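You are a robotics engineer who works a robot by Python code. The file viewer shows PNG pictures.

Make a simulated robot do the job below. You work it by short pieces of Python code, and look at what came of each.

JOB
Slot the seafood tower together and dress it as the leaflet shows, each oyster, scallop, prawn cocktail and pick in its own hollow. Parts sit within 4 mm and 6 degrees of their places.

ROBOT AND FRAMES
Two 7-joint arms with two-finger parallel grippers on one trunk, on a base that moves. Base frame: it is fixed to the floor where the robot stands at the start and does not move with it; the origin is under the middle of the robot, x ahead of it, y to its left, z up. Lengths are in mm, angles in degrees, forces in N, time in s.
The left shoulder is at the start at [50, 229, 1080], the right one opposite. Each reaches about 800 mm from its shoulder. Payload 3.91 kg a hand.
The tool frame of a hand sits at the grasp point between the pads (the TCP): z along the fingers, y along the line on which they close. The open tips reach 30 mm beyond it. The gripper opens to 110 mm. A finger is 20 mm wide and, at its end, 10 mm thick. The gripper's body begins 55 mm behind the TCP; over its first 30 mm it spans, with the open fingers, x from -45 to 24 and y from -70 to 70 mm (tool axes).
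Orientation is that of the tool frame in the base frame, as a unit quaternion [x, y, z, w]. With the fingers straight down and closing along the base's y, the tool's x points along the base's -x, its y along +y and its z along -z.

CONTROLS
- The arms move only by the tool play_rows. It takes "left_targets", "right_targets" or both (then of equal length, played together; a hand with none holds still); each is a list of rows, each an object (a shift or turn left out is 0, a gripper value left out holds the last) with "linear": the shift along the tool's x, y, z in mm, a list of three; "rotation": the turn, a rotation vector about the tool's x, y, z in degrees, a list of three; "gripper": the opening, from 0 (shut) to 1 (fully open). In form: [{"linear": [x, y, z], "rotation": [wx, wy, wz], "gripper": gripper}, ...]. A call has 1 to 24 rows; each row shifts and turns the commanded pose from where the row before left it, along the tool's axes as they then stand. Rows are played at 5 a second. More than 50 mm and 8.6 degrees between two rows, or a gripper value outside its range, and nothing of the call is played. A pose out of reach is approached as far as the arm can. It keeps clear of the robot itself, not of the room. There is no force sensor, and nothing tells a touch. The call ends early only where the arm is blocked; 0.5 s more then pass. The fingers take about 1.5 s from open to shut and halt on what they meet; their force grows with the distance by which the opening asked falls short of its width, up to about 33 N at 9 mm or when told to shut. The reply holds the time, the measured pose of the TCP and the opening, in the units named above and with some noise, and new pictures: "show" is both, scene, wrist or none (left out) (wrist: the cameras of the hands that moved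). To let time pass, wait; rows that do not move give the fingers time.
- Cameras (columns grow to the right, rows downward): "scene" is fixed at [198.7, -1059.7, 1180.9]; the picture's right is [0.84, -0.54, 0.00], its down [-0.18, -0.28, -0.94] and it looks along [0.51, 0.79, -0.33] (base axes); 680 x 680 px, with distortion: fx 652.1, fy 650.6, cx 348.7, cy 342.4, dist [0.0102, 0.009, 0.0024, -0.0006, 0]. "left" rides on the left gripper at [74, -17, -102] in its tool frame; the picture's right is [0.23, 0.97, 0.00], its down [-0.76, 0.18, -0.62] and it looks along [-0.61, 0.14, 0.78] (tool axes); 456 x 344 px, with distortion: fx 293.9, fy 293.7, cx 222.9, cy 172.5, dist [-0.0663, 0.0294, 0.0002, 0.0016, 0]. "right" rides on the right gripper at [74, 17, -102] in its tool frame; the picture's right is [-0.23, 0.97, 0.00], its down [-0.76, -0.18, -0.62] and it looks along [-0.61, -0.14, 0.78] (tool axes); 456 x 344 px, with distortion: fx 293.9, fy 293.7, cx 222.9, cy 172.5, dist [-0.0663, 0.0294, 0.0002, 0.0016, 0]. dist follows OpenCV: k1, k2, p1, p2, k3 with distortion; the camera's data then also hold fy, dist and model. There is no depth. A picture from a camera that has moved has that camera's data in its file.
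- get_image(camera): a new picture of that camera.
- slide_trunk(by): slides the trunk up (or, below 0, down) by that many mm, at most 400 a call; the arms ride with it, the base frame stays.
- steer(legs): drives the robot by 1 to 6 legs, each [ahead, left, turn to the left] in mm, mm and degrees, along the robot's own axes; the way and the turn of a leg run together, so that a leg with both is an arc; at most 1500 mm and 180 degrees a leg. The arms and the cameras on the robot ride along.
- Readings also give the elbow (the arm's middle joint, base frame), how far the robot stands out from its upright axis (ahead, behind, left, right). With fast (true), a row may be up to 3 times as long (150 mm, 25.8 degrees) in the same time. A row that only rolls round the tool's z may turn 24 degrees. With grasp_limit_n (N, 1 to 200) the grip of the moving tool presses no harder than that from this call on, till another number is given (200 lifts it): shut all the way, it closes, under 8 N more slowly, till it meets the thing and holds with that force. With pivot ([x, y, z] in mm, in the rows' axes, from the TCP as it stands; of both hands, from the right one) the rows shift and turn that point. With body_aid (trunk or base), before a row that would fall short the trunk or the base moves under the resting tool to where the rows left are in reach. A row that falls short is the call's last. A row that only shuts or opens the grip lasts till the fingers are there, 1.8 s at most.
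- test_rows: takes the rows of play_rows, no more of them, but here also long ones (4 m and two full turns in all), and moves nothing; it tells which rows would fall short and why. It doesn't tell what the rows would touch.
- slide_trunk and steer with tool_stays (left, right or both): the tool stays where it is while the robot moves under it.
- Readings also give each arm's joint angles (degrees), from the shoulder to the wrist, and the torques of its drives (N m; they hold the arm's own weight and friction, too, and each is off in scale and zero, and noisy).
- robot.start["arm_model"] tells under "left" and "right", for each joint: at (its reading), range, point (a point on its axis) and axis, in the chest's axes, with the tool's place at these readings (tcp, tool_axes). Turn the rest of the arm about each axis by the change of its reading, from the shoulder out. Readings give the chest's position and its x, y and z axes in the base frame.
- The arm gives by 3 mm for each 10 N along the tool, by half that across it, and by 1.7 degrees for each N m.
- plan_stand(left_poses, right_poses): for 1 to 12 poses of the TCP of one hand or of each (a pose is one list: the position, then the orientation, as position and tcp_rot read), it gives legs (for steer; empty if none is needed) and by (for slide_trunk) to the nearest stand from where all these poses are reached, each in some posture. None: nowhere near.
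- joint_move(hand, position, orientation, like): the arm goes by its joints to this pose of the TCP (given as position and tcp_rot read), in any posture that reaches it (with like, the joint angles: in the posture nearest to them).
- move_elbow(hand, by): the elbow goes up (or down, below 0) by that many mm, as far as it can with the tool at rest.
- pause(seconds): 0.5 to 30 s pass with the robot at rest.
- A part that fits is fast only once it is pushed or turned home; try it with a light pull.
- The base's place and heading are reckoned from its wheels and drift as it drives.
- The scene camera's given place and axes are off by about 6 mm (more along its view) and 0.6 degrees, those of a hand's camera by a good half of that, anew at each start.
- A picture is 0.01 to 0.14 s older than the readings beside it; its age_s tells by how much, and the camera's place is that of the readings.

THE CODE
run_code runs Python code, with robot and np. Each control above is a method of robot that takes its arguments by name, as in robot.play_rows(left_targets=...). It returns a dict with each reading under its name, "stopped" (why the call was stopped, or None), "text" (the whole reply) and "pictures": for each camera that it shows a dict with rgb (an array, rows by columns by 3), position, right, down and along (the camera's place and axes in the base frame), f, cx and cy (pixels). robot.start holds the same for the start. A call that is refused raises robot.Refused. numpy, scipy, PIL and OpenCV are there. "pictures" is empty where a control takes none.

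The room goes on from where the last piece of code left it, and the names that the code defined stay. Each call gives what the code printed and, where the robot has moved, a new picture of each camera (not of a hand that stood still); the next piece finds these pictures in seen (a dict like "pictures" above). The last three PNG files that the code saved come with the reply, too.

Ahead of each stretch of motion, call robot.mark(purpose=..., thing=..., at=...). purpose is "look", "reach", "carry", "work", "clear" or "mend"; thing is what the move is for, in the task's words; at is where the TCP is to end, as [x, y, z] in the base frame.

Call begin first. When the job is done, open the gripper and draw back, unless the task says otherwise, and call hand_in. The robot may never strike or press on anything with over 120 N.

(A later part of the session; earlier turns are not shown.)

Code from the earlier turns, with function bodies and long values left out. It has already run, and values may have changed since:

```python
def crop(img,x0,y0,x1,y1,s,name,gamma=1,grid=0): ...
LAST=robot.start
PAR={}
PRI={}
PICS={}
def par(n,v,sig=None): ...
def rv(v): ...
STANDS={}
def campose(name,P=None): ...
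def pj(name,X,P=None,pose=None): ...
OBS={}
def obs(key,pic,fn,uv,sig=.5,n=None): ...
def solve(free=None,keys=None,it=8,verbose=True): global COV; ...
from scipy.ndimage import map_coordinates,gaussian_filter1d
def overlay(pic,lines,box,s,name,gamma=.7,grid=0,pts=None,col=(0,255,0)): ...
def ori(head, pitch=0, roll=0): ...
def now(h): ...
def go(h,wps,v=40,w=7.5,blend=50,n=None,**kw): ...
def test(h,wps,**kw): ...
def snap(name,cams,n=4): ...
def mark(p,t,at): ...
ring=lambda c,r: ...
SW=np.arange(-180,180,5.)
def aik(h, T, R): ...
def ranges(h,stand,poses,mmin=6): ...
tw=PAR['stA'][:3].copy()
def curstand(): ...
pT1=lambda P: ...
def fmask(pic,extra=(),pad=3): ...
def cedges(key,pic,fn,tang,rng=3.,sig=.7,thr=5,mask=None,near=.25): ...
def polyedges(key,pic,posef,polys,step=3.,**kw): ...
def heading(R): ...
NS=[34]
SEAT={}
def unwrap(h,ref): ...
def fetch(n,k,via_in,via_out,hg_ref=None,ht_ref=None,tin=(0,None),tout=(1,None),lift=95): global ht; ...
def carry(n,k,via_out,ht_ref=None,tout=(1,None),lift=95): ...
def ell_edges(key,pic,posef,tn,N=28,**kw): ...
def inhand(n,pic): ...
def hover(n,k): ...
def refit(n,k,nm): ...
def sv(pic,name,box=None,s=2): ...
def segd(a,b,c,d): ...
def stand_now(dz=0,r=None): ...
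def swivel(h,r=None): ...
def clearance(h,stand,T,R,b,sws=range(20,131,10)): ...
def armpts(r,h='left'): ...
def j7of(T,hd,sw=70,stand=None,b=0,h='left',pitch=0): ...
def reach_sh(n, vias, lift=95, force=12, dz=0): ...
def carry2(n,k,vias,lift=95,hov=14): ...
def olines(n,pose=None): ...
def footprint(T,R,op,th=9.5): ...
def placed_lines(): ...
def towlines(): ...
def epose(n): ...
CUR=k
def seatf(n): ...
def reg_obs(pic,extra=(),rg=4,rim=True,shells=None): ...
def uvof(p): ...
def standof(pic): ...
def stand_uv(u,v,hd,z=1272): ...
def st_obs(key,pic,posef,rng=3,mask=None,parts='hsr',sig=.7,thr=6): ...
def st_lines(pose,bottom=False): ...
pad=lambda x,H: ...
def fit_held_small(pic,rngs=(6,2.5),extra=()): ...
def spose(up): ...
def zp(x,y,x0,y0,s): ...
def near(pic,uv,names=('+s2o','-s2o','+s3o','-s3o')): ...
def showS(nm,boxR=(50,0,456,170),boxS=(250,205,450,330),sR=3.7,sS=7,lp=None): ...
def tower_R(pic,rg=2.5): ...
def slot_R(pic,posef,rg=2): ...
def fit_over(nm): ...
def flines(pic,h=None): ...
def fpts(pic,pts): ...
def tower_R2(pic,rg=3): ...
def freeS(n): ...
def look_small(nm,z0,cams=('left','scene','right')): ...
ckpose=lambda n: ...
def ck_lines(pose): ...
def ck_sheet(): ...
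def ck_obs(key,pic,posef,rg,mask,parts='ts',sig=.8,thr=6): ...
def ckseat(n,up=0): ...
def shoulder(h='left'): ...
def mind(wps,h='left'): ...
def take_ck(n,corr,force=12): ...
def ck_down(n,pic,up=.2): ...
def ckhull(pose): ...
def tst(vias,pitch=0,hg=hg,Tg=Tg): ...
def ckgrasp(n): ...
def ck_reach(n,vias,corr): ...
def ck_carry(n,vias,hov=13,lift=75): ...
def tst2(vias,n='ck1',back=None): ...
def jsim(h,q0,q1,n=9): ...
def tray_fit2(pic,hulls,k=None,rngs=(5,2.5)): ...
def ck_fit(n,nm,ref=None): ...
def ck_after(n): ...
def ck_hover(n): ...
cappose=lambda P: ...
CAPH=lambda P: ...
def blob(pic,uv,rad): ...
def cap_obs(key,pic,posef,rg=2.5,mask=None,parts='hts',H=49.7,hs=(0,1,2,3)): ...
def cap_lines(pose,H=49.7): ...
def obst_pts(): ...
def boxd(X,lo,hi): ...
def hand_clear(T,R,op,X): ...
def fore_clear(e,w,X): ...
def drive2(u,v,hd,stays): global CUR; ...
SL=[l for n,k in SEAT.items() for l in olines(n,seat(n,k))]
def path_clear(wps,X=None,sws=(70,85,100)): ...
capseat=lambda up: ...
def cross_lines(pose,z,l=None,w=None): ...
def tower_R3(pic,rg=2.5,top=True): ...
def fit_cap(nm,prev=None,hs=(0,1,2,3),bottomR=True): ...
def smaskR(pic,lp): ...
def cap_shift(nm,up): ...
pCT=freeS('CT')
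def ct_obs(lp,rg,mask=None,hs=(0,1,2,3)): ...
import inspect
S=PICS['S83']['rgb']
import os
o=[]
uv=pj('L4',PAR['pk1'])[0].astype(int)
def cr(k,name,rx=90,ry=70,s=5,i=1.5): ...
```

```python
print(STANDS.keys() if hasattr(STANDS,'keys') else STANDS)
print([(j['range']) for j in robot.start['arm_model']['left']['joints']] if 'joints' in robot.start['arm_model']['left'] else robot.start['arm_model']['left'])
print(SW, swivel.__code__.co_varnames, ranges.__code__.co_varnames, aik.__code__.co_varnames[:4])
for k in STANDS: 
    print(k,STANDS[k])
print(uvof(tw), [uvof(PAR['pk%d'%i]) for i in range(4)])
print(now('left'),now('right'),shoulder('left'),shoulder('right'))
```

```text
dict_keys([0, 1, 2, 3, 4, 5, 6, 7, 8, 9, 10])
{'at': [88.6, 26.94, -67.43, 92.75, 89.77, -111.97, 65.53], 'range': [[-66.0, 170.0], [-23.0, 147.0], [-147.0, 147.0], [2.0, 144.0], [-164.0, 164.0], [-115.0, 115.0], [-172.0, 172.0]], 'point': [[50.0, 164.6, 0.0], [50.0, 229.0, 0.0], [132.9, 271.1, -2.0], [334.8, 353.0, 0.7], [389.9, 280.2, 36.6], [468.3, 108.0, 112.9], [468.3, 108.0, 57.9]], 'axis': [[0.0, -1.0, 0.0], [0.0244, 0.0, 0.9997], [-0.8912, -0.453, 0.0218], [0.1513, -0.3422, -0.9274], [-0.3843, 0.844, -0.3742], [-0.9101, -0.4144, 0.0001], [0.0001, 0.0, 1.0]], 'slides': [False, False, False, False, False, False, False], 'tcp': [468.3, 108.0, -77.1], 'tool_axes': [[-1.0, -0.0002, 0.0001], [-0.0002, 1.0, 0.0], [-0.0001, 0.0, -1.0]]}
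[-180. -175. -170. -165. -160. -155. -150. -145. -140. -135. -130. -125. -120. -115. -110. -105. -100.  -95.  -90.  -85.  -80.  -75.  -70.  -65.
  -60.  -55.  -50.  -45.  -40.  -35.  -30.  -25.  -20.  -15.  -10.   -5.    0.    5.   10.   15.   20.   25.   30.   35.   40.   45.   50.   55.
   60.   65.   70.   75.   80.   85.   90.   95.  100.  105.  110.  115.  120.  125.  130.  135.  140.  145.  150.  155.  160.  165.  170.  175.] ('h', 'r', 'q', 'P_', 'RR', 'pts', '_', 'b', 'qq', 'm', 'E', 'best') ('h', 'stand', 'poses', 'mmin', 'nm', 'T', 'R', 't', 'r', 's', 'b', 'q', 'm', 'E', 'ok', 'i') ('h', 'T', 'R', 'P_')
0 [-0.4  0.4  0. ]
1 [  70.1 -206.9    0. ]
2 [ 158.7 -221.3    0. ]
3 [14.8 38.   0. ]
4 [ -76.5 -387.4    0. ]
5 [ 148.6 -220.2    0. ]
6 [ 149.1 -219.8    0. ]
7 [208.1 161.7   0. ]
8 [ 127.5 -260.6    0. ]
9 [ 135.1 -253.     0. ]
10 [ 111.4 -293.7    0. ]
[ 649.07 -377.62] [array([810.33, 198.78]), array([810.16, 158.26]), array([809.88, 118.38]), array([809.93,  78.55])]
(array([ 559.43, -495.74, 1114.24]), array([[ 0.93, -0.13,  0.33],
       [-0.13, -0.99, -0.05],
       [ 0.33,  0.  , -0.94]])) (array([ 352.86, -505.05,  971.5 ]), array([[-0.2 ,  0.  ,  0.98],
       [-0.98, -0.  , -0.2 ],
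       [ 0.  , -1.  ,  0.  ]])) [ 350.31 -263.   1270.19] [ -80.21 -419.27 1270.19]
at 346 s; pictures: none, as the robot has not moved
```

```python
ct=PAR['CT'];print(ct, pCT(PAR))
def holes(P=None):
    P=P or PAR;t,R=pCT(P);return t+CAPH(P)@R.T
HH=holes();print(HH)
for st in [(185,-160,-48),(185,-180,-45),(180,-200,-50),(171,-200,-50),(171,-140,-45)]:
    s=stand_uv(*st,z=1270);print('STAND',st)
    for hd in (-60,-150,30):
        print(' cap hd',hd);ranges('left',s,[('lo',np.r_[tw[:2],1125],ori(hd)),('hi',np.r_[tw[:2],1190],ori(hd))])
    for hd in (-11,-60,-101,-150):
        print(' rack hd',hd);ranges('left',s,[('pk0',PAR['pk0']+[0,0,10],ori(hd)),('pk3',PAR['pk3']+[0,0,80],ori(hd))])
print(swivel('left'))
```

```text
t 33 [108, 21, -109, 80, 109, -81, 130] | b1 sw70..145 best 33 [108, 21, -109, 80, -71, 81, -50]
hi [495  96 110] b0 sw80..145 best 30 [120, 18, -116, 77, 122, -82, 125] | b1 sw80..145 best 30 [120, 18, -116, 77, -58, 82, -55]
 rack hd -11
pk0 [ 307  664 -234] b0 sw-10..145 best 46 [32, 75, -65, 49, 102, -57, 2] | b1 sw25..25 best 6 [15, 42, 35, 49, -157, 88, 165]
pk3 [ 374  564 -163] b0 sw-10..125 best 52 [66, 78, -94, 72, 94, -63, 27] | b1 sw50..125 best 19 [52, 78, -76, 72, -90, 66, -152]
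 rack hd -60
pk0 [ 307  664 -234] b0 sw-10..145 best 46 [10, 67, -22, 49, 79, -68, -47] | b1 sw25..145 best 41 [55, 75, -101, 49, -63, 51, 130]
pk3 [ 374  564 -163] b0 sw-10..125 best 52 [66, 78, -94, 72, 94, -63, -22] | b1 sw25..125 best 21 [11, 56, 0, 72, -125, 91, 150]
 rack hd -101
pk0 [ 307  664 -234] b0 sw-10..145 best 46 [10, 67, -22, 49, 79, -68, -88] | b1 sw25..145 best 46 [10, 67, -22, 49, -101, 68, 92]
pk3 [ 374  564 -163] b0 sw-10..125 best 52 [66, 78, -94, 72, 94, -63, -63] | b1 sw25..125 best 52 [66, 78, -94, 72, -86, 63, 117]
 rack hd -150
pk0 [ 307  664 -234] b0 sw0..145 best 35 [16, 71, -36, 49, 88, -63, -137] | b1 sw25..145 best 46 [10, 67, -22, 49, -101, 68, 43]
pk3 [ 374  564 -163] b0 sw-10..125 best 52 [66, 78, -94, 72, 94, -63, -112] | b1 sw25..125 best 52 [66, 78, -94, 72, -86, 63, 68]
STAND (180, -200, -50)
 cap hd -60
lo [476 157  45] b0 sw70..135 best 34 [111, 32, -112, 89, 108, -80, 43] | b1 sw70..135 best 34 [111, 32, -112, 89, -72, 80, -137]
hi [476 157 110] b0 sw80..140 best 31 [122, 30, -116, 86, 118, -84, 39] | b1 sw80..140 best 30 [122, 30, -116, 86, -62, 84, -141]
 cap hd -150
lo [476 157  45] b0 sw70..135 best 34 [111, 32, -112, 89, 108, -80, -47] | b1 sw70..135 best 34 [111, 32, -112, 89, -72, 80, 133]
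hi [476 157 110] b0 sw80..140 best 31 [122, 30, -116, 86, 118, -84, -51] | b1 sw80..140 best 31 [122, 30, -116, 86, -62, 84, 129]
 cap hd 30
lo [476 157  45] b0 sw70..135 best 34 [111, 32, -112, 89, 108, -80, 133] | b1 sw70..135 best 34 [111, 32, -112, 89, -72, 80, -47]
hi [476 157 110] b0 sw80..140 best 31 [122, 30, -116, 86, 118, -84, 129] | b1 sw80..140 best 31 [122, 30, -116, 86, -62, 84, -51]
 rack hd -11
pk0 [ 239  707 -234] b0 sw-10..150 best 43 [26, 80, -71, 45, 118, -52, -7] | b1 sw25..40 best 10 [7, 47, 42, 45, -153, 86, 162]
pk3 [ 314  613 -163] b0 sw-10..120 best 55 [53, 86, -84, 72, 98, -60, 22] | b1 sw60..120 best 14 [1, 83, -24, 72, -90, 66, -157] | b2 sw130..150 best 11 [-54, 108, -1, 72, 128, -43, 14] | b3 sw130..140 best 10 [-56, 102, 9, 72, -63, 48, -162]
 rack hd -60
pk0 [ 239  707 -234] b0 sw-10..150 best 43 [-6, 67, -3, 45, 80, -68, -53] | b1 sw25..150 best 43 [-6, 67, -3, 45, -100, 68, 127]
pk3 [ 314  613 -163] b0 sw-10..120 best 55 [53, 86, -84, 72, 98, -60, -27] | b1 sw25..120 best 24 [-5, 60, 15, 72, -121, 89, 147] | b2 sw130..150 best 11 [-54, 108, -1, 72, 128, -43, -35] | b3 sw130..150 best 11 [-54, 108, -1, 72, -52, 43, 145]
 rack hd -101
pk0 [ 239  707 -234] b0 sw-10..150 best 43 [-6, 67, -3, 45, 80, -68, -94] | b1 sw25..150 best 43 [-6, 67, -3, 45, -100, 68, 86]
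pk3 [ 314  613 -163] b0 sw-10..120 best 55 [53, 86, -84, 72, 98, -60, -68] | b1 sw25..120 best 55 [53, 86, -84, 72, -82, 60, 112] | b2 sw130..150 best 11 [-54, 108, -1, 72, 128, -43, -76] | b3 sw130..150 best 11 [-54, 108, -1, 72, -52, 43, 104]
 rack hd -150
pk0 [ 239  707 -234] b0 sw10..150 best 28 [-5, 71, -14, 45, 89, -64, -143] | b1 sw25..150 best 43 [-6, 67, -3, 45, -100, 68, 37]
pk3 [ 314  613 -163] b0 sw-10..120 best 55 [53, 86, -84, 72, 98, -60, -117] | b1 sw25..120 best 55 [53, 86, -84, 72, -82, 60, 63] | b2 sw130..150 best 11 [-54, 108, -1, 72, 128, -43, -125] | b3 sw130..150 best 11 [-54, 108, -1, 72, -52, 43, 55]
STAND (171, -200, -50)
 cap hd -60
lo [483 163  45] b0 sw70..135 best 34 [111, 32, -112, 88, 109, -80, 41] | b1 sw70..135 best 32 [111, 32, -112, 88, -71, 80, -139]
hi [483 163 110] b0 sw80..135 best 30 [121, 30, -116, 85, 118, -84, 37] | b1 sw80..135 best 29 [121, 30, -116, 85, -62, 84, -143]
 cap hd -150
lo [483 163  45] b0 sw70..135 best 34 [111, 32, -112, 88, 109, -80, -49] | b1 sw70..135 best 34 [111, 32, -112, 88, -71, 80, 131]
hi [483 163 110] b0 sw80..135 best 30 [121, 30, -116, 85, 118, -84, -53] | b1 sw80..135 best 30 [121, 30, -116, 85, -62, 84, 127]
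 cap hd 30
lo [483 163  45] b0 sw70..135 best 34 [111, 32, -112, 88, 109, -80, 131] | b1 sw70..135 best 34 [111, 32, -112, 88, -71, 80, -49]
hi [483 163 110] b0 sw80..135 best 30 [121, 30, -116, 85, 118, -84, 127] | b1 sw80..135 best 30 [121, 30, -116, 85, -62, 84, -53]
 rack hd -11
pk0 [ 246  712 -234] b0 sw-10..150 best 39 [4, 72, -27, 42, 95, -62, -6] | b1 sw25..150 best 10 [10, 48, 40, 42, -153, 84, 162]
pk3 [ 321  619 -163] b0 sw-10..120 best 54 [59, 85, -90, 70, 99, -60, 21] | b1 sw60..120 best 13 [12, 82, -35, 70, -89, 66, -158] | b2 sw140..150 best 7 [-58, 111, -1, 70, 135, -42, 9] | b3 sw140..140 best 6 [-59, 106, 8, 70, -57, 47, -165]
 rack hd -60
pk0 [ 246  712 -234] b0 sw-10..150 best 39 [-1, 64, 1, 42, 72, -71, -56] | b1 sw25..150 best 39 [-1, 64, 1, 42, -108, 71, 124]
pk3 [ 321  619 -163] b0 sw-10..120 best 54 [59, 85, -90, 70, 99, -60, -28] | b1 sw25..120 best 25 [-2, 60, 12, 70, -121, 88, 147] | b2 sw140..150 best 7 [-58, 111, -1, 70, 135, -42, -40] | b3 sw140..150 best 7 [-58, 111, -1, 70, -45, 42, 140]
 rack hd -101
pk0 [ 246  712 -234] b0 sw-10..150 best 39 [-1, 64, 1, 42, 72, -71, -97] | b1 sw25..150 best 39 [-1, 64, 1, 42, -108, 71, 83]
pk3 [ 321  619 -163] b0 sw-10..120 best 54 [59, 85, -90, 70, 99, -60, -69] | b1 sw25..120 best 54 [59, 85, -90, 70, -81, 60, 111] | b2 sw140..150 best 7 [-58, 111, -1, 70, 135, -42, -81] | b3 sw140..150 best 7 [-58, 111, -1, 70, -45, 42, 99]
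 rack hd -150
pk0 [ 246  712 -234] b0 sw10..150 best 27 [2, 71, -20, 42, 90, -64, -145] | b1 sw25..150 best 39 [-1, 64, 1, 42, -108, 71, 34]
pk3 [ 321  619 -163] b0 sw-10..120 best 54 [59, 85, -90, 70, 99, -60, -118] | b1 sw25..120 best 54 [59, 85, -90, 70, -81, 60, 62] | b2 sw140..150 best 7 [-58, 111, -1, 70, 135, -42, -130] | b3 sw140..150 best 7 [-58, 111, -1, 70, -45, 42, 50]
STAND (171, -140, -45)
 cap hd -60
lo [529  70  45] b0 sw65..145 best 34 [108, 13, -113, 68, 114, -80, 35] | b1 sw65..145 best 28 [103, 14, -103, 68, -75, 86, -143]
hi [529  70 110] b0 sw75..145 best 29 [116, 11, -115, 65, 122, -85, 31] | b1 sw75..145 best 25 [111, 13, -106, 65, -67, 90, -146]
 cap hd -150
lo [529  70  45] b0 sw65..145 best 34 [108, 13, -113, 68, 114, -80, -55] | b1 sw65..145 best 34 [108, 13, -113, 68, -66, 80, 125]
hi [529  70 110] b0 sw75..145 best 29 [116, 11, -115, 65, 122, -85, -59] | b1 sw75..145 best 29 [116, 11, -115, 65, -58, 85, 121]
 cap hd 30
lo [529  70  45] b0 sw65..145 best 34 [108, 13, -113, 68, 114, -80, 125] | b1 sw65..145 best 34 [108, 13, -113, 68, -66, 80, -55]
hi [529  70 110] b0 sw75..145 best 29 [116, 11, -115, 65, 122, -85, 121] | b1 sw75..145 best 29 [116, 11, -115, 65, -58, 85, -59]
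 rack hd -11
pk0 [ 341  638 -234] b0 sw-10..145 best 48 [37, 71, -67, 50, 97, -59, 7]
pk3 [ 407  538 -163] b0 sw-10..125 best 49 [64, 73, -88, 70, 91, -66, 31] | b1 sw40..125 best 23 [64, 73, -88, 70, -89, 66, -149]
 rack hd -60
pk0 [ 341  638 -234] b0 sw-10..145 best 48 [37, 71, -67, 50, 97, -59, -42] | b1 sw25..145 best 37 [13, 56, -4, 50, -123, 77, 134]
pk3 [ 407  538 -163] b0 sw-10..125 best 49 [64, 73, -88, 70, 91, -66, -18] | b1 sw25..125 best 19 [19, 49, -1, 70, -133, 95, 151]
 rack hd -101
pk0 [ 341  638 -234] b0 sw-10..145 best 48 [37, 71, -67, 50, 97, -59, -83] | b1 sw25..145 best 48 [37, 71, -67, 50, -83, 59, 97]
pk3 [ 407  538 -163] b0 sw-10..125 best 49 [64, 73, -88, 70, 91, -66, -59] | b1 sw25..125 best 49 [64, 73, -88, 70, -89, 66, 121]
 rack hd -150
pk0 [ 341  638 -234] b0 sw-10..145 best 40 [31, 70, -57, 50, 92, -61, -131] | b1 sw25..145 best 48 [37, 71, -67, 50, -83, 59, 48]
pk3 [ 407  538 -163] b0 sw-10..125 best 49 [64, 73, -88, 70, 91, -66, -108] | b1 sw25..125 best 49 [64, 73, -88, 70, -89, 66, 72]
(np.float64(7.496547144949261), 0, np.float64(80.0))
at 346 s; pictures: none, as the robot has not moved
```

```python
mark('reach','pick',PAR['pk3']+[0,0,70])
r=drive2(178,-180,-48,'right');print(r['text'])
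NS[0]+=1;snap(str(NS[0]),['left','scene','right'])
print(curstand(),now('left')[0],now('right')[0],swivel('left'))
```

```text
[-60.421174699546924, 62.551018119756634, 22.050191372968683]
stopped None
time 350.1
left_position [620.4, -236.6, 1113.2]
left_tcp_rot [0.979, 0.118, 0.167, -0.021]
left_gripper_width 72.2
left_joint angles [71.7, 77.8, -64.8, 135.5, 74.8, -106.9, -64.5]
left_joint torques [7.29, 1.87, 4.18, -0.57, -0.12, 0.07, -0.19]
left_elbow [618.2, 39.6, 1252.4]
right_position [346.3, -508.6, 971.4]
right_tcp_rot [0.446, -0.549, 0.549, -0.446]
right_gripper_width 109.7
right_joint angles [20.6, 44.7, -81.2, 118.4, -76.4, -41.7, 18.1]
right_joint torques [7.54, 2.27, 4.19, 4.98, -1.03, -0.3, -0.09]
right_elbow [-98.6, -598.4, 1051.0]
trunk travel left (down, up) [-490.0, 13.0]
robot x, y, heading [136.3, -212.5, -48.5]
stands out [393.0, 295.0, 593.0, 496.0]
chest position [136.5, -210.8, 1269.9]
time: 350.1
left_position: [620.4, -236.6, 1113.2]
left_tcp_rot: [0.979, 0.118, 0.167, -0.021]
left_gripper_width: 72.2
left_joint angles: [71.7, 77.8, -64.8, 135.5, 74.8, -106.9, -64.5]
left_joint torques: [7.29, 1.87, 4.18, -0.57, -0.12, 0.07, -0.19]
left_elbow: [618.2, 39.6, 1252.4]
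right_position: [346.3, -508.6, 971.4]
right_tcp_rot: [0.446, -0.549, 0.549, -0.446]
right_gripper_width: 109.7
right_joint angles: [20.6, 44.7, -81.2, 118.4, -76.4, -41.7, 18.1]
right_joint torques: [7.54, 2.27, 4.19, 4.98, -1.03, -0.3, -0.09]
right_elbow: [-98.6, -598.4, 1051.0]
trunk travel left (down, up): [-490.0, 13.0]
robot x, y, heading: [136.3, -212.5, -48.5]
stands out: [393.0, 295.0, 593.0, 496.0]
chest position: [136.5, -210.8, 1269.9]
chest axes: [[0.6617, -0.7497, -0.0001], [0.7497, 0.6617, 0.0003], [-0.0002, -0.0003, 1.0]]
L84 cam-tcp [ 1.35 -0.07 -1.75] [0.02 0.15 0.03]
R84 cam-tcp [-0.22  0.5  -1.07] [-0.06  0.11 -0.02]
(array([ 141.87, -210.7 , 1269.9 ]), np.float64(-48.00775306595432)) [ 626.   -231.77 1113.2 ] [ 354.57 -506.43  971.4 ] (np.float64(7.49637989726088), 0, np.float64(80.0))
at 350 s; pictures: scene, left
```

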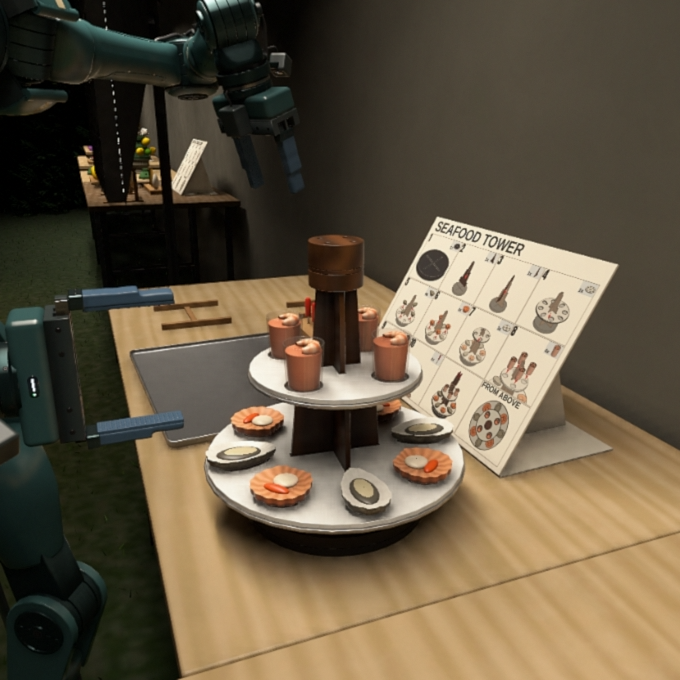

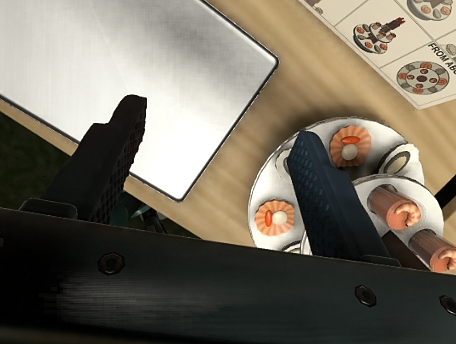

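```python
print(heading(now('left')[1]))
RP=ori(-60.1)
p=PAR['pk3']
wps=[(np.array([770,-110,1030.]),ori(-85,-4),.4),(p+[0,0,110],RP,.3),(p+[0,0,62],RP,30/110)]
t=test('left',wps);print(mind(wps))
if 'every' in t:
    mark('reach','pick',p+[0,0,62]);go('left',wps,quiet=True)
    NS[0]+=1;snap(str(NS[0]),['left']);print(NS,LAST['left_joint angles'],swivel('left'))
    overlay('L%d'%NS[0],[],(0,0,456,344),2.2,'a.png',.8,pts=np.array([PAR['pk%d'%i] for i in range(4)]),grid=50)
```

```text
-165.71214004857896
17 rows: every row is in reach
(275, 499)
L85 cam-tcp [ 0.63  1.18 -1.  ] [0.05 0.02 0.05]
[85] [47.8, 83.7, -77.1, 77.7, 91.8, -60.7, -19.2] (np.float64(7.506174313495308), 0, np.float64(110.0))
at 354 s; pictures: scene, left, a.png
```

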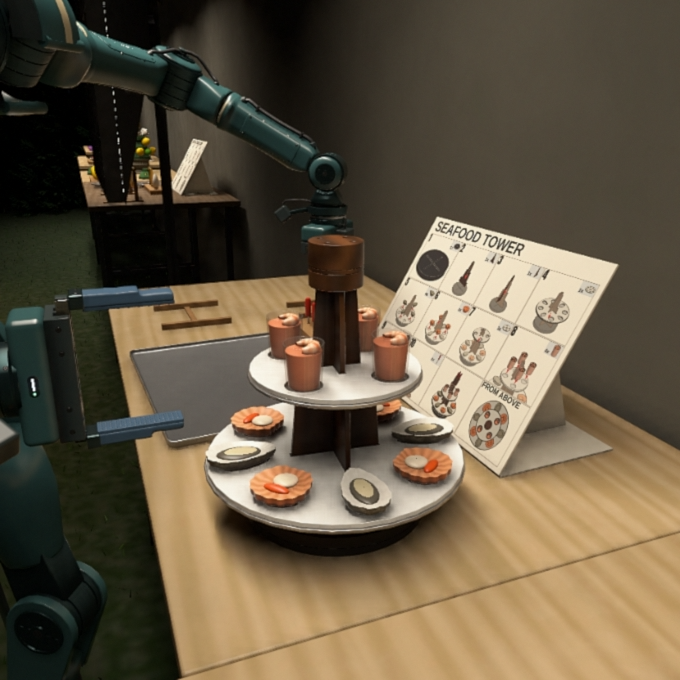

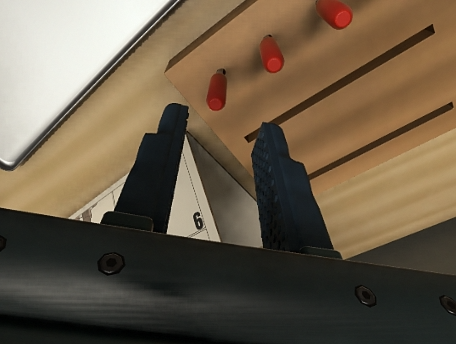

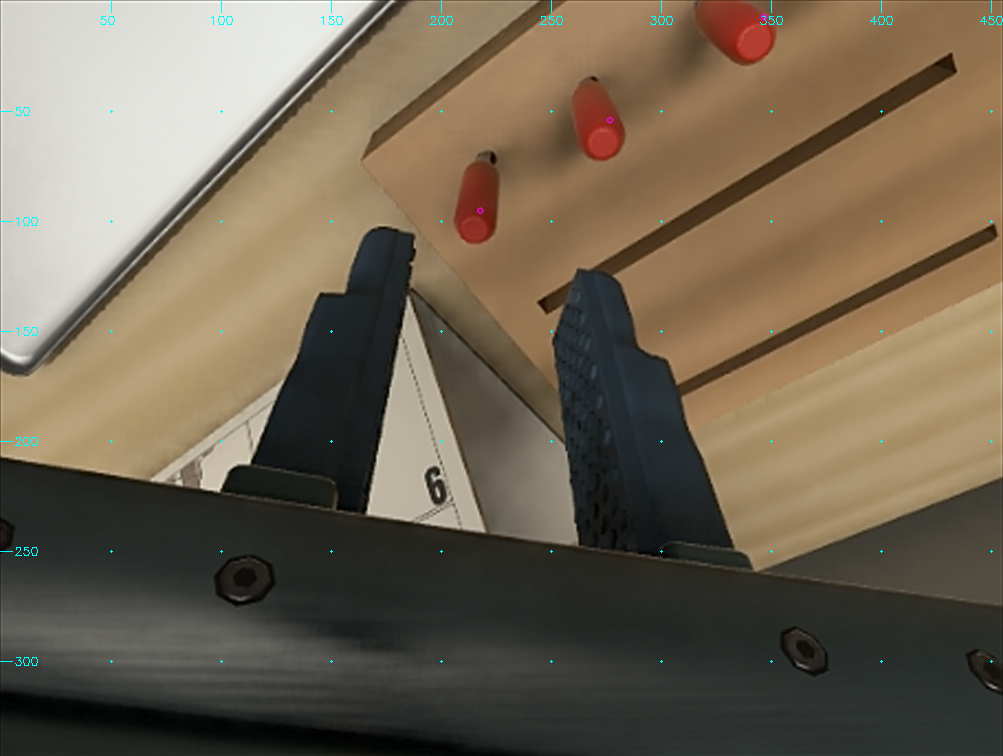

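```python
print(CUR,PAR['st11'],PRI['st11'],[k for k in PAR if '84' in k or '85' in k])
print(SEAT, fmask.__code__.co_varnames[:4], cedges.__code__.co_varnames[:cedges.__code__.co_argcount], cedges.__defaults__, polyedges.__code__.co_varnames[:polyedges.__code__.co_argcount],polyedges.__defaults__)
for rg in (8,4,3):
    ks=reg_obs('L84',rg=rg);solve(['st11'],ks,verbose=False);print(PAR['st11'],len(ks),COV['st11'])
solve(['st11'],ks,verbose=True)
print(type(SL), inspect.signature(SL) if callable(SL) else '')
crop(PICS['L85'],190,0,370,125,5.5,'b.png',.8,grid=10)
overlay('L84',[ring([0,0,0],147.2)@pT1(PAR)[1].T+pT1(PAR)[0]],(228,90,456,300),4,'a.png')
print(pj('L85',np.array([PAR['pk%d'%i] for i in range(4)])))
```

```text
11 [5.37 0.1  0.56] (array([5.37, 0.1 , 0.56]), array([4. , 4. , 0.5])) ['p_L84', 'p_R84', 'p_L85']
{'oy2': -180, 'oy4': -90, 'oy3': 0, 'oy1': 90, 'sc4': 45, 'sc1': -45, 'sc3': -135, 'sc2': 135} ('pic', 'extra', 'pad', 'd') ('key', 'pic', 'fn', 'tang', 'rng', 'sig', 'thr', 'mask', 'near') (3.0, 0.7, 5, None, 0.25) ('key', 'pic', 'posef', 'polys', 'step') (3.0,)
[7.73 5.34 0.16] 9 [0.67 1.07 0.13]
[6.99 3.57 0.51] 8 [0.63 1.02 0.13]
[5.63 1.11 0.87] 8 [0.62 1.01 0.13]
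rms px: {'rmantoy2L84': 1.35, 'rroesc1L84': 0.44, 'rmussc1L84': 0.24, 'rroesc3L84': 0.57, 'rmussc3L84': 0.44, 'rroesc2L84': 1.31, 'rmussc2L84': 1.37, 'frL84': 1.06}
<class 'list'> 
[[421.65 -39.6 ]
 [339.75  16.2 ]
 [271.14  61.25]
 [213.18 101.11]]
at 354 s; pictures: b.png, a.png
```

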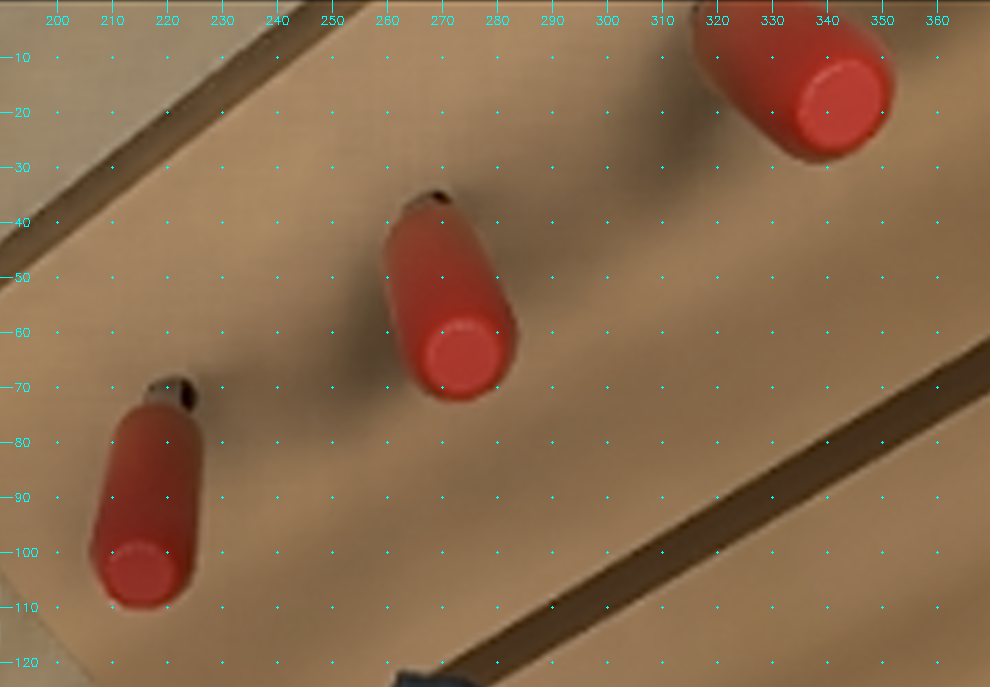

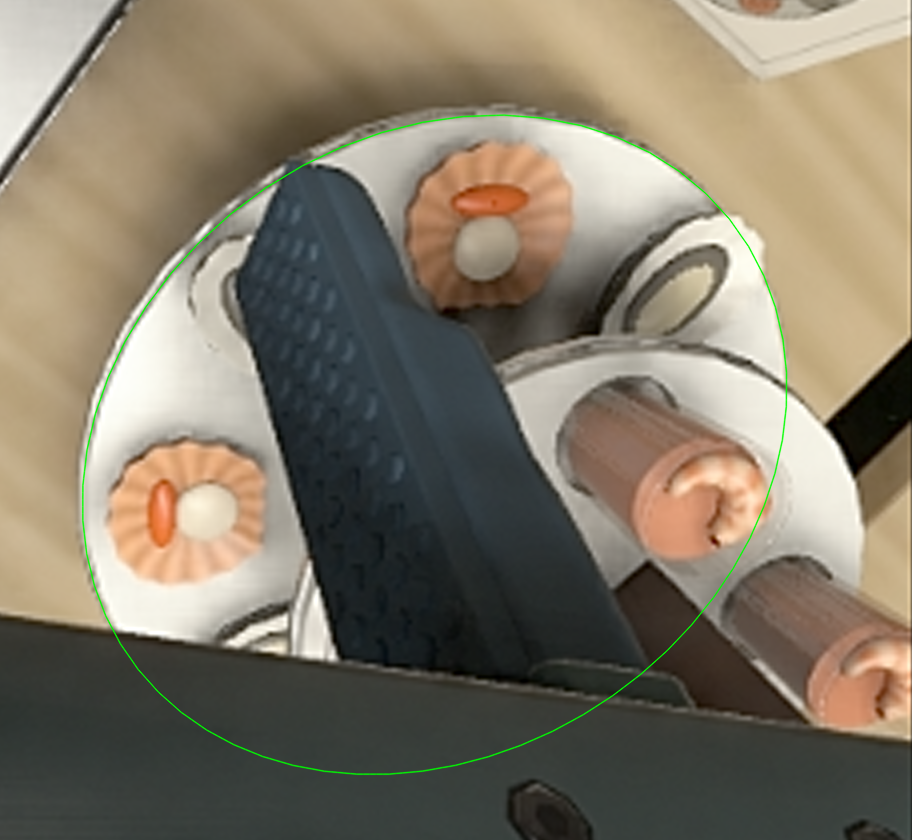

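```python
for k in [k for k in OBS if k.endswith('L84')]: del OBS[k]
par('pkd',[5.0,3.4,38,2.0,76,3.0,785.5],[.5,.6,3,.5,10,.5,2])  # handle r, flat r, handle len, stem r, total len, rack hole r, rack top z
for i in range(4): par('pt%d'%i,[0,0],1.5)
def pkr(i): return lambda P:(P['pk%d'%i],rv([P['pt%d'%i][0],P['pt%d'%i][1],0]))
def sil(pic,P,pose,d,r,sg):
    t,R=pose;a=-R[:,2];X=t+np.asarray(d,float)[:,None]*a;c=campose(pic,P)[0]-X;c-=np.outer(c@a,a);D=np.linalg.norm(c,axis=1)[:,None];c/=D
    s=np.cross(a,c);q=r/D;return X+r*(sg*np.sqrt(1-q*q)*s+q*c)
def circ(pose,d,r,ang):
    t,R=pose;a=np.radians(ang);return t+np.c_[r*np.cos(a),r*np.sin(a),-d+0*a]@R.T
def pk_obs(key,pic,pf,rg=2.5,top=True,hs=(7,31),stem=None,mask=None,thr=4):
    ks=[]
    if hs:
      for sg in (1,-1):
        d=np.linspace(*hs,8);fn=lambda P,e=0,sg=sg,d=d:sil(pic,P,pf(P),d+e,P['pkd'][0],sg);k=key+'h%d'%sg+pic
        cedges(k,pic,fn,lambda P,fn=fn:fn(P,.2),rng=rg,mask=mask,sig=.6,thr=thr);ks.append(k)
    if top:
        a=np.arange(0,360,20.);fn=lambda P,e=0:circ(pf(P),0,P['pkd'][1],a+e);k=key+'t'+pic
        cedges(k,pic,fn,lambda P,fn=fn:fn(P,1),rng=min(rg,1.8),mask=mask,sig=.6,thr=2);ks.append(k)
    if stem:
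      for sg in (1,-1):
        d=np.linspace(*stem,8);fn=lambda P,e=0,sg=sg,d=d:sil(pic,P,pf(P),d+e,P['pkd'][3],sg);k=key+'s%d'%sg+pic
        cedges(k,pic,fn,lambda P,fn=fn:fn(P,.2),rng=min(rg,1.8),mask=mask,sig=.6,thr=thr);ks.append(k)
    return [k for k in ks if k in OBS]
def pk_lines(pic,pose,L=None):
    D=PAR['pkd'];a=np.arange(0,361,20.);L=L or D[4]
    return [circ(pose,0,D[1],a),circ(pose,D[2],D[0]-1,a)]+[sil(pic,PAR,pose,[4,D[2]-4],D[0],s) for s in(1,-1)]+[sil(pic,PAR,pose,[D[2],L],D[3],s) for s in(1,-1)]
for i,uv in ((3,(215,103.8)),(2,(273.7,64.4)),(1,(342.5,18.6))): obs('pk%d@L85'%i,'L85',lambda P,i=i:P['pk%d'%i],uv,.6)
PAR['st11'][:]=[7.5,5,.3]
for rg in (4,3,2):
    ks=reg_obs('L84',rg=rg,shells=['sc1','sc3','oy2']);solve(['st11'],ks+['pk%d@L85'%i for i in(1,2,3)],verbose=False);print(PAR['st11'],COV['st11'])
solve(['st11','p_L84','p_L85'],ks+['pk%d@L85'%i for i in(1,2,3)]);print(PAR['st11'],PAR['p_L84'],PAR['p_L85'])
overlay('L85',sum([pk_lines('L85',pkr(i)(PAR),51) for i in (1,2,3)],[]),(190,0,370,125),5.5,'a.png')
uv=pj('S0',PAR['pk1'])[0].astype(int);overlay('S0',sum([pk_lines('S0',pkr(i)(PAR),51) for i in range(4)],[]),(uv[0]-20,uv[1]-12,uv[0]+30,uv[1]+46),16,'b.png')
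overlay('L53',pk_lines('L53',pkr(3)(PAR),51)+pk_lines('L53',pkr(0)(PAR),51),(60,130,120,195),14,'c.png')
```

```text
[ 4.49 -1.1   1.08] [0.16 0.39 0.04]
[ 4.48 -1.07  1.08] [0.16 0.39 0.04]
[ 4.48 -1.04  1.08] [0.16 0.39 0.04]
rms px: {'rroesc1L84': 0.48, 'rmussc1L84': 0.29, 'rroesc3L84': 0.52, 'rmussc3L84': 0.43, 'rmantoy2L84': 0.82, 'frL84': 0.91, 'pk1@L85': 0.5, 'pk2@L85': 0.42, 'pk3@L85': 0.41}
[ 4.49 -0.23  0.99] [ 0.31  0.04 -0.04  0.03 -0.04  0.01] [-0.33 -0.05 -0.59 -0.    0.01 -0.01]
at 354 s; pictures: a.png, b.png, c.png
```

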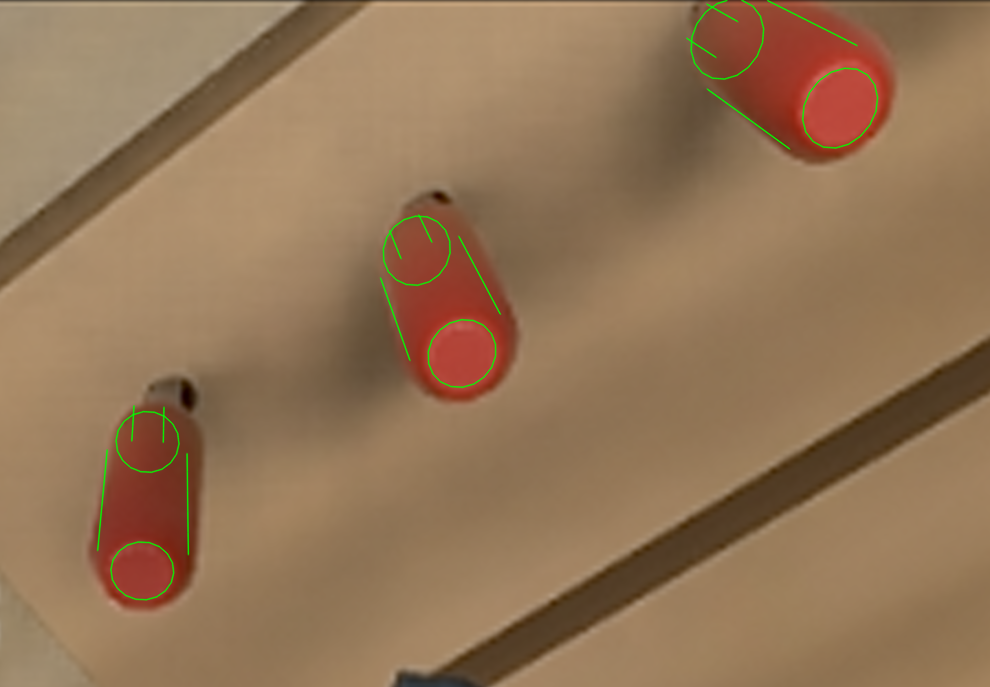

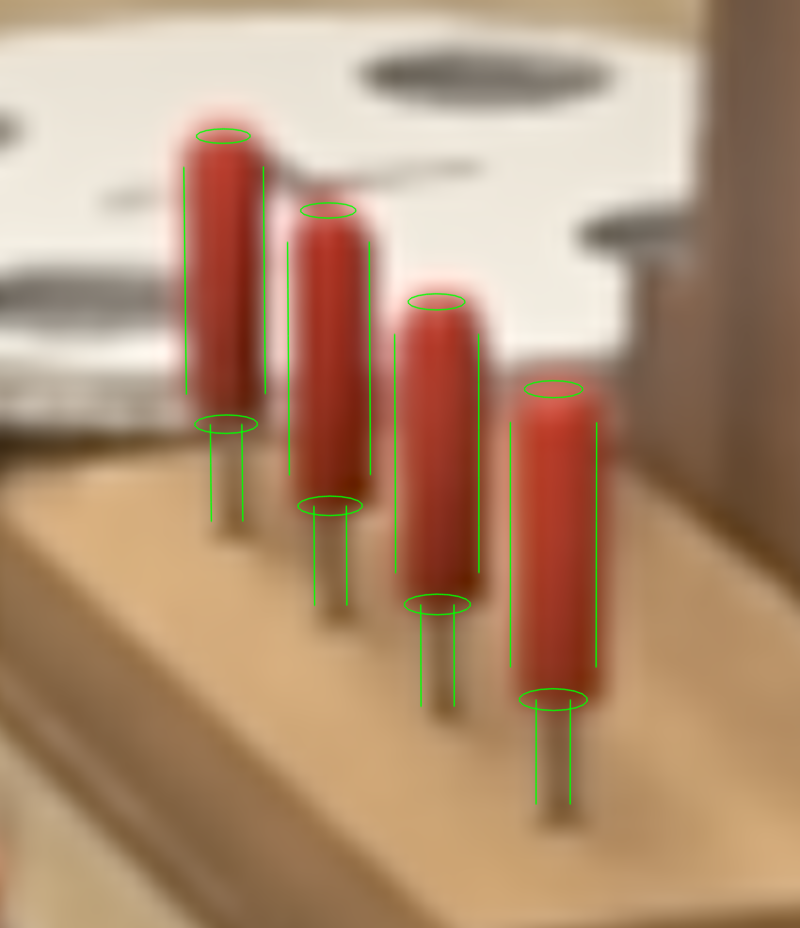

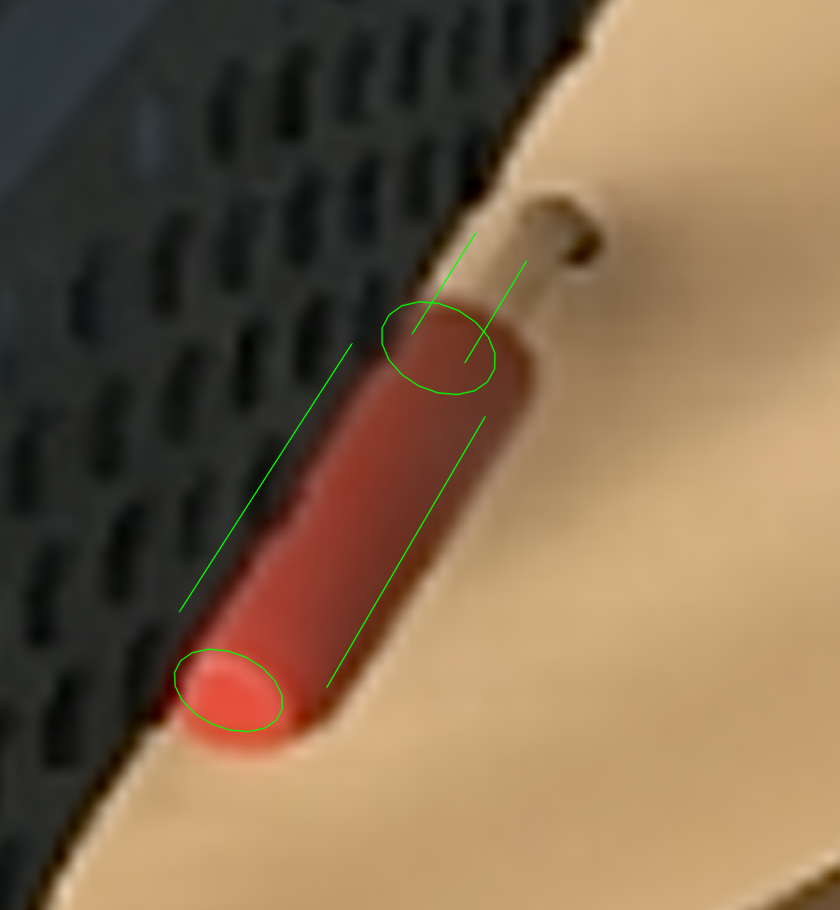

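```python
PAR['pkd'][0]=5.6;PAR['pkd'][1]=3.6
def red(pic):
    a=PICS[pic]['rgb'].astype(float);return (a[...,0]-a[...,1])/(a.sum(2)+30)
def red_edges(key,pic,pf,hs=(8,31),rg=3.5,N=8,sig=.6,lo=.2):
    # silhouette of the red handle from the redness picture
    g=red(pic);ks=[]
    for sg in (1,-1):
        d=np.linspace(*hs,N);P0=pj(pic,sil(pic,PAR,pf(PAR),d,PAR['pkd'][0],sg));Pc=pj(pic,sil(pic,PAR,pf(PAR),d,PAR['pkd'][0]*.8,sg))
        T=pj(pic,sil(pic,PAR,pf(PAR),d+.2,PAR['pkd'][0],sg))-P0;T/=np.linalg.norm(T,axis=1)[:,None];n=np.c_[T[:,1],-T[:,0]];n*=np.sign(((P0-Pc)*n).sum(1))[:,None]
        s=np.arange(-rg,rg+.01,.1);U=[];I=[]
        for j in range(N):
            q=P0[j]+s[:,None]*n[j]
            if q.min()<1 or q[:,0].max()>g.shape[1]-2 or q[:,1].max()>g.shape[0]-2: continue
            v=map_coordinates(g,[q[:,1],q[:,0]],order=1);a,b=v[:8].mean(),v[-8:].mean()
            if a<lo or b>a-.1: continue
            rgb=np.array([map_coordinates(PICS[pic]['rgb'][...,c].astype(float),[q[:,1],q[:,0]],order=1) for c in range(3)]).T
            A,B=rgb[:8].mean(0),rgb[-8:].mean(0);w=(rgb-B)@(A-B)/((A-B)@(A-B))
            i=np.where((w[:-1]>=.5)&(w[1:]<.5))[0]
            if len(i)==0: continue
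            i=i[-1];U.append(P0[j]+n[j]*(s[i]+.1*(w[i]-.5)/(w[i]-w[i+1])));I.append(j)
        k=key+'h%d'%sg+pic
        if len(I)>=3: obs(k,pic,lambda P,d=d[I],sg=sg:sil(pic,P,pf(P),d,P['pkd'][0],sg),U,sig,n[I]);ks.append(k)
        elif k in OBS: del OBS[k]
    return ks
print(OBS['frL84']['n'].shape)
for i in range(4): PAR['pt%d'%i][:]=0;PRI['pt%d'%i]=(np.zeros(2),np.array([3.,3.]))
obs('pk3@L53','L53',lambda P:P['pk3'],(76.1,179.6),.8)
print(pj('L53',PAR['pk3']),pj('L53',PAR['pk0']),pj('L6',np.array([PAR['pk%d'%i] for i in range(4)])))
```

```text
(67, 2)
[[  0.77 227.2 ]] [[ 75.83 178.84]] [[ 76.21  35.94]
 [ 70.74  80.95]
 [ 66.54 123.08]
 [ 62.76 162.95]]
at 354 s; pictures: none, as the robot has not moved
```

```python
del OBS['pk3@L53'];obs('pk0@L53','L53',lambda P:P['pk0'],(76.1,179.6),.8);obs('pk0@L6','L6',lambda P:P['pk0'],(73.8,37.4),1.)
views={'L85':(1,2,3),'L4':(0,1,2,3),'S0':(0,1,2,3),'L53':(0,),'L6':(0,),'L5':(1,2,3)}
FR=['pk%d'%i for i in range(4)]+['pt%d'%i for i in range(4)]+['pkd']
for it in range(4):
    ks=[]
    for v,I in views.items():
        for i in I: ks+=red_edges('pk%d'%i,v,pkr(i),rg=4.5 if v=='L85' else 3.2,sig=.8 if v=='L85' else 1.0)
    ks+=[k for k in OBS if k.startswith('pk') and '@' in k]
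    solve(FR+['p_L85','p_L53','p_L6','p_L5'],ks,verbose=(it==3))
for k in FR: print(k,PAR[k],COV[k])
overlay('L85',sum([pk_lines('L85',pkr(i)(PAR),53) for i in (1,2,3)],[]),(190,0,370,125),5.5,'a.png')
uv=pj('S0',PAR['pk1'])[0].astype(int);overlay('S0',sum([pk_lines('S0',pkr(i)(PAR),53) for i in range(4)],[]),(uv[0]-20,uv[1]-12,uv[0]+30,uv[1]+46),16,'b.png')
overlay('L53',pk_lines('L53',pkr(0)(PAR),53),(60,130,120,195),14,'c.png')
```

```text
rms px: {'pk1h-1L85': 0.28, 'pk2h1L85': 0.24, 'pk2h-1L85': 0.23, 'pk3h1L85': 0.32, 'pk3h-1L85': 0.34, 'pk0h1L4': 0.72, 'pk0h-1L4': 0.39, 'pk1h1L4': 1.08, 'pk1h-1L4': 0.52, 'pk2h1L4': 0.57, 'pk2h-1L4': 0.14, 'pk3h1L4': 0.26, 'pk3h-1L4': 0.09, 'pk0h1S0': 0.37, 'pk1h-1S0': 0.26, 'pk2h-1S0': 0.28, 'pk3h-1S0': 0.33, 'pk0h1L53': 0.65, 'pk0h-1L53': 1.21, 'pk0h1L6': 0.47, 'pk0h-1L6': 0.38, 'pk1h1L5': 0.21, 'pk1h-1L5': 0.4, 'pk2h1L5': 0.26, 'pk2h-1L5': 0.74, 'pk3h1L5': 0.31, 'pk3h-1L5': 0.15, 'pk0@S0': 0.23, 'pk0@L4': 0.1, 'pk1@S0': 0.17, 'pk1@L4': 0.09, 'pk2@S0': 0.39, 'pk2@L4': 0.17, 'pk3@S0': 0.17, 'pk3@L4': 0.35, 'pk1@L5': 0.14, 'pk2@L5': 0.19, 'pk3@L5': 0.16, 'pk1@L11': 0.1, 'pk2@L11': 0.1, 'pk3@L11': 0.15, 'pk3@L85': 0.2, 'pk2@L85': 0.19, 'pk1@L85': 0.32, 'pk0@L53': 0.16, 'pk0@L6': 1.06}
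pk0 [833.35  40.41 836.81] [0.42 0.32 0.87]
pk1 [825.49   0.84 837.37] [0.3  0.28 0.82]
pk2 [817.88 -38.29 837.19] [0.29 0.28 0.84]
pk3 [810.21 -77.57 837.42] [0.28 0.35 0.79]
pt0 [-1.69 -3.47] [0.55 1.01]
pt1 [2.08 0.21] [0.63 1.35]
pt2 [ 1.52 -1.69] [0.74 1.17]
pt3 [ 1.25 -2.13] [0.98 0.79]
pkd [  5.61   3.4   38.     2.    76.     3.   785.5 ] [ 0.07  0.6   3.    0.5  10.    0.5   2.  ]
at 354 s; pictures: a.png, b.png, c.png
```

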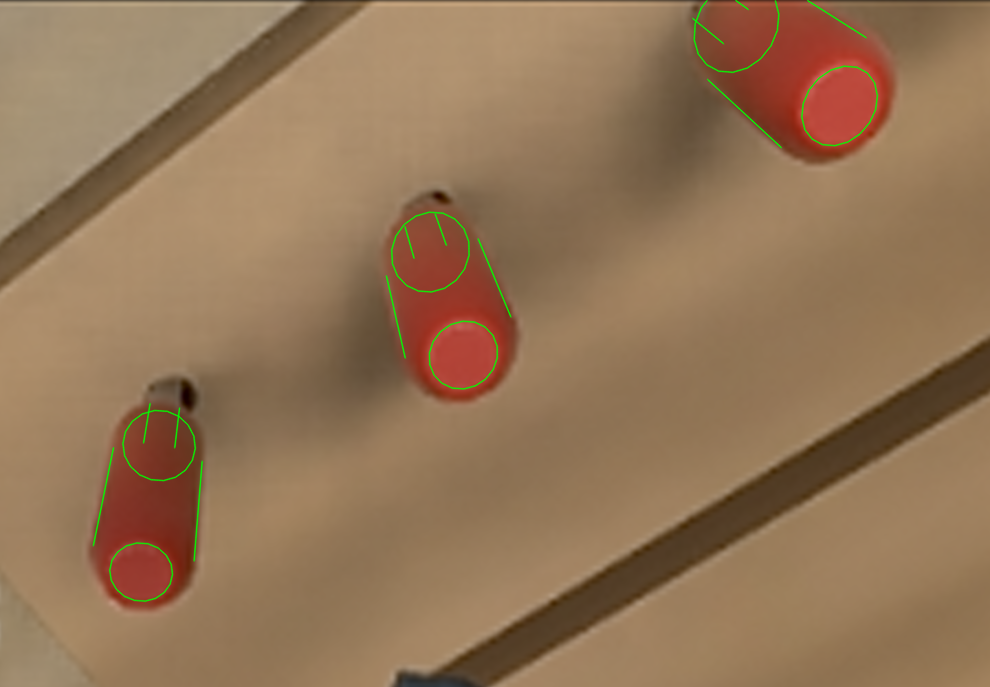

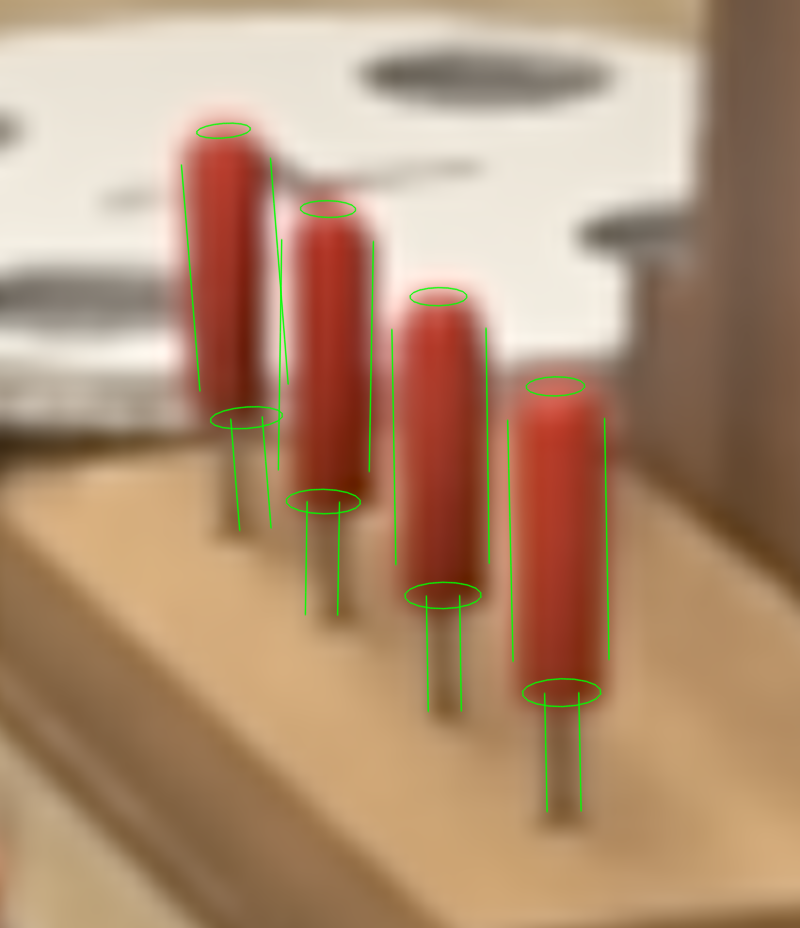

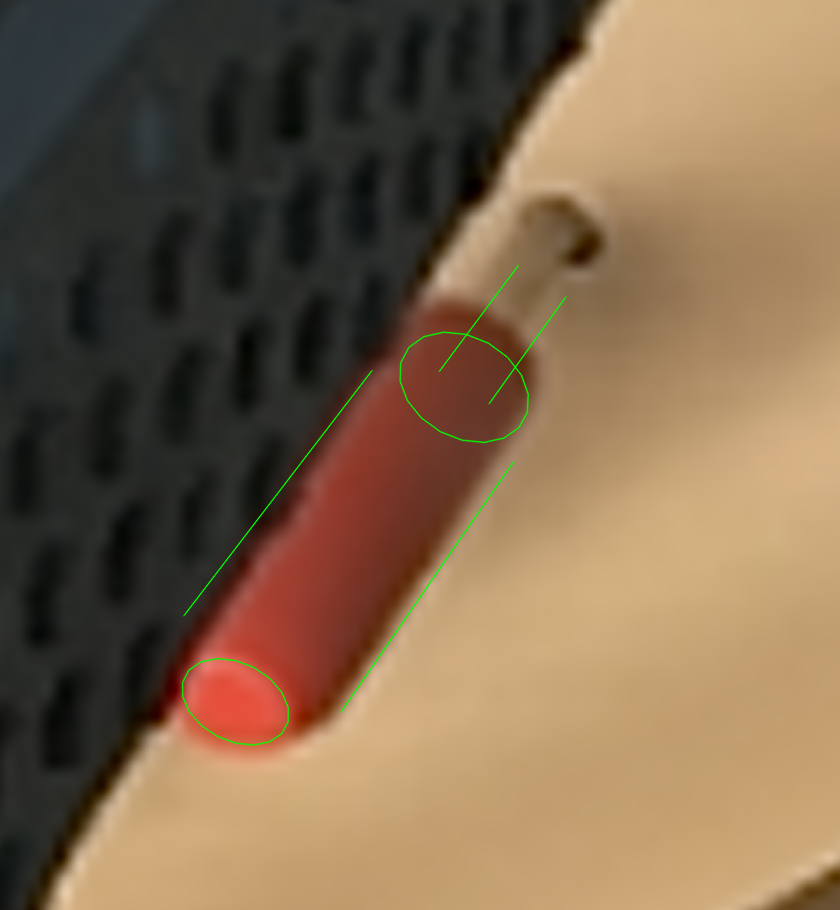

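```python
a=crop(PICS['L85'],150,0,456,160,3.6,'a.png',.8,grid=20)
uv=pj('L4',PAR['pk1'])[0].astype(int);print(uv);crop(PICS['L4'],uv[0]-70,uv[1]-60,uv[0]+110,uv[1]+90,6,'b.png',.9,grid=20)
uv=pj('S0',PAR['pk1'])[0].astype(int);print(uv);crop(PICS['S0'],uv[0]-30,uv[1]-12,uv[0]+60,uv[1]+70,12,'c.png',.9,grid=10)
print([k for k in PAR if not k.startswith('p_')])
```

```text
[222  59]
[314 302]
['scene', 'he_left', 'he_right', 'st0', 'st1', 'base', 'basedim', 'bigx', 'leafc', 'oy1', 'oy2', 'oy3', 'sc1', 'sc2', 'sc3', 'sc4', 'tc1', 'tc2', 'tc3', 'tip', 'zt', 'st2', 'prof', 'upA', 'upB', 'dep', 'rk1', 'rk2', 'pk0', 'pk1', 'pk2', 'pk3', 'leafd', 'ch0', 'ch1', 'ch2', 'ch3', 'rk3', 'rk4', 'gA', 'w3b', 'stA', 'gB', 'sw', 'big', 'bigd', 'st3', 'big2', 'small', 'smalld', 'smh', 'big3', 'gT', 'st4', 'stB', 'T1', 'st5', 'oy4', 'zs', 'f_oy1', 'f_oy2', 'f_oy3', 'f_oy4', 'f_sc1', 'f_sc2', 'f_sc3', 'f_sc4', 'goy2', 'e_oy2', 'goy4', 'mant', 'e_oy4', 'goy3', 'e_oy3', 'goy1', 'e_oy1', 'roe', 'mus', 'gsc4', 'e_sc4', 'gsc1', 'e_sc1', 'gsc3', 'e_sc3', 'gsc2', 'st6', 'e_sc2', 'st7', 'gS', 'st8', 'S2', 'S63_', 'S64_', 'S65_', 'c_ck1', 'c_ck2', 'c_ck3', 'c_ck4', 'sauce', 'saucb', 'glass', 'ST', 'gck3', 'e_ck3', 'st9', 'gck1', 'e_ck1', 'gck2', 'e_ck2', 'gck4', 'e_ck4', 'cap', 'capd', 'st10', 'gC', 'sock', 'capH', 'CT', 'st11', 'pkd', 'pt0', 'pt1', 'pt2', 'pt3']
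at 354 s; pictures: a.png, b.png, c.png
```

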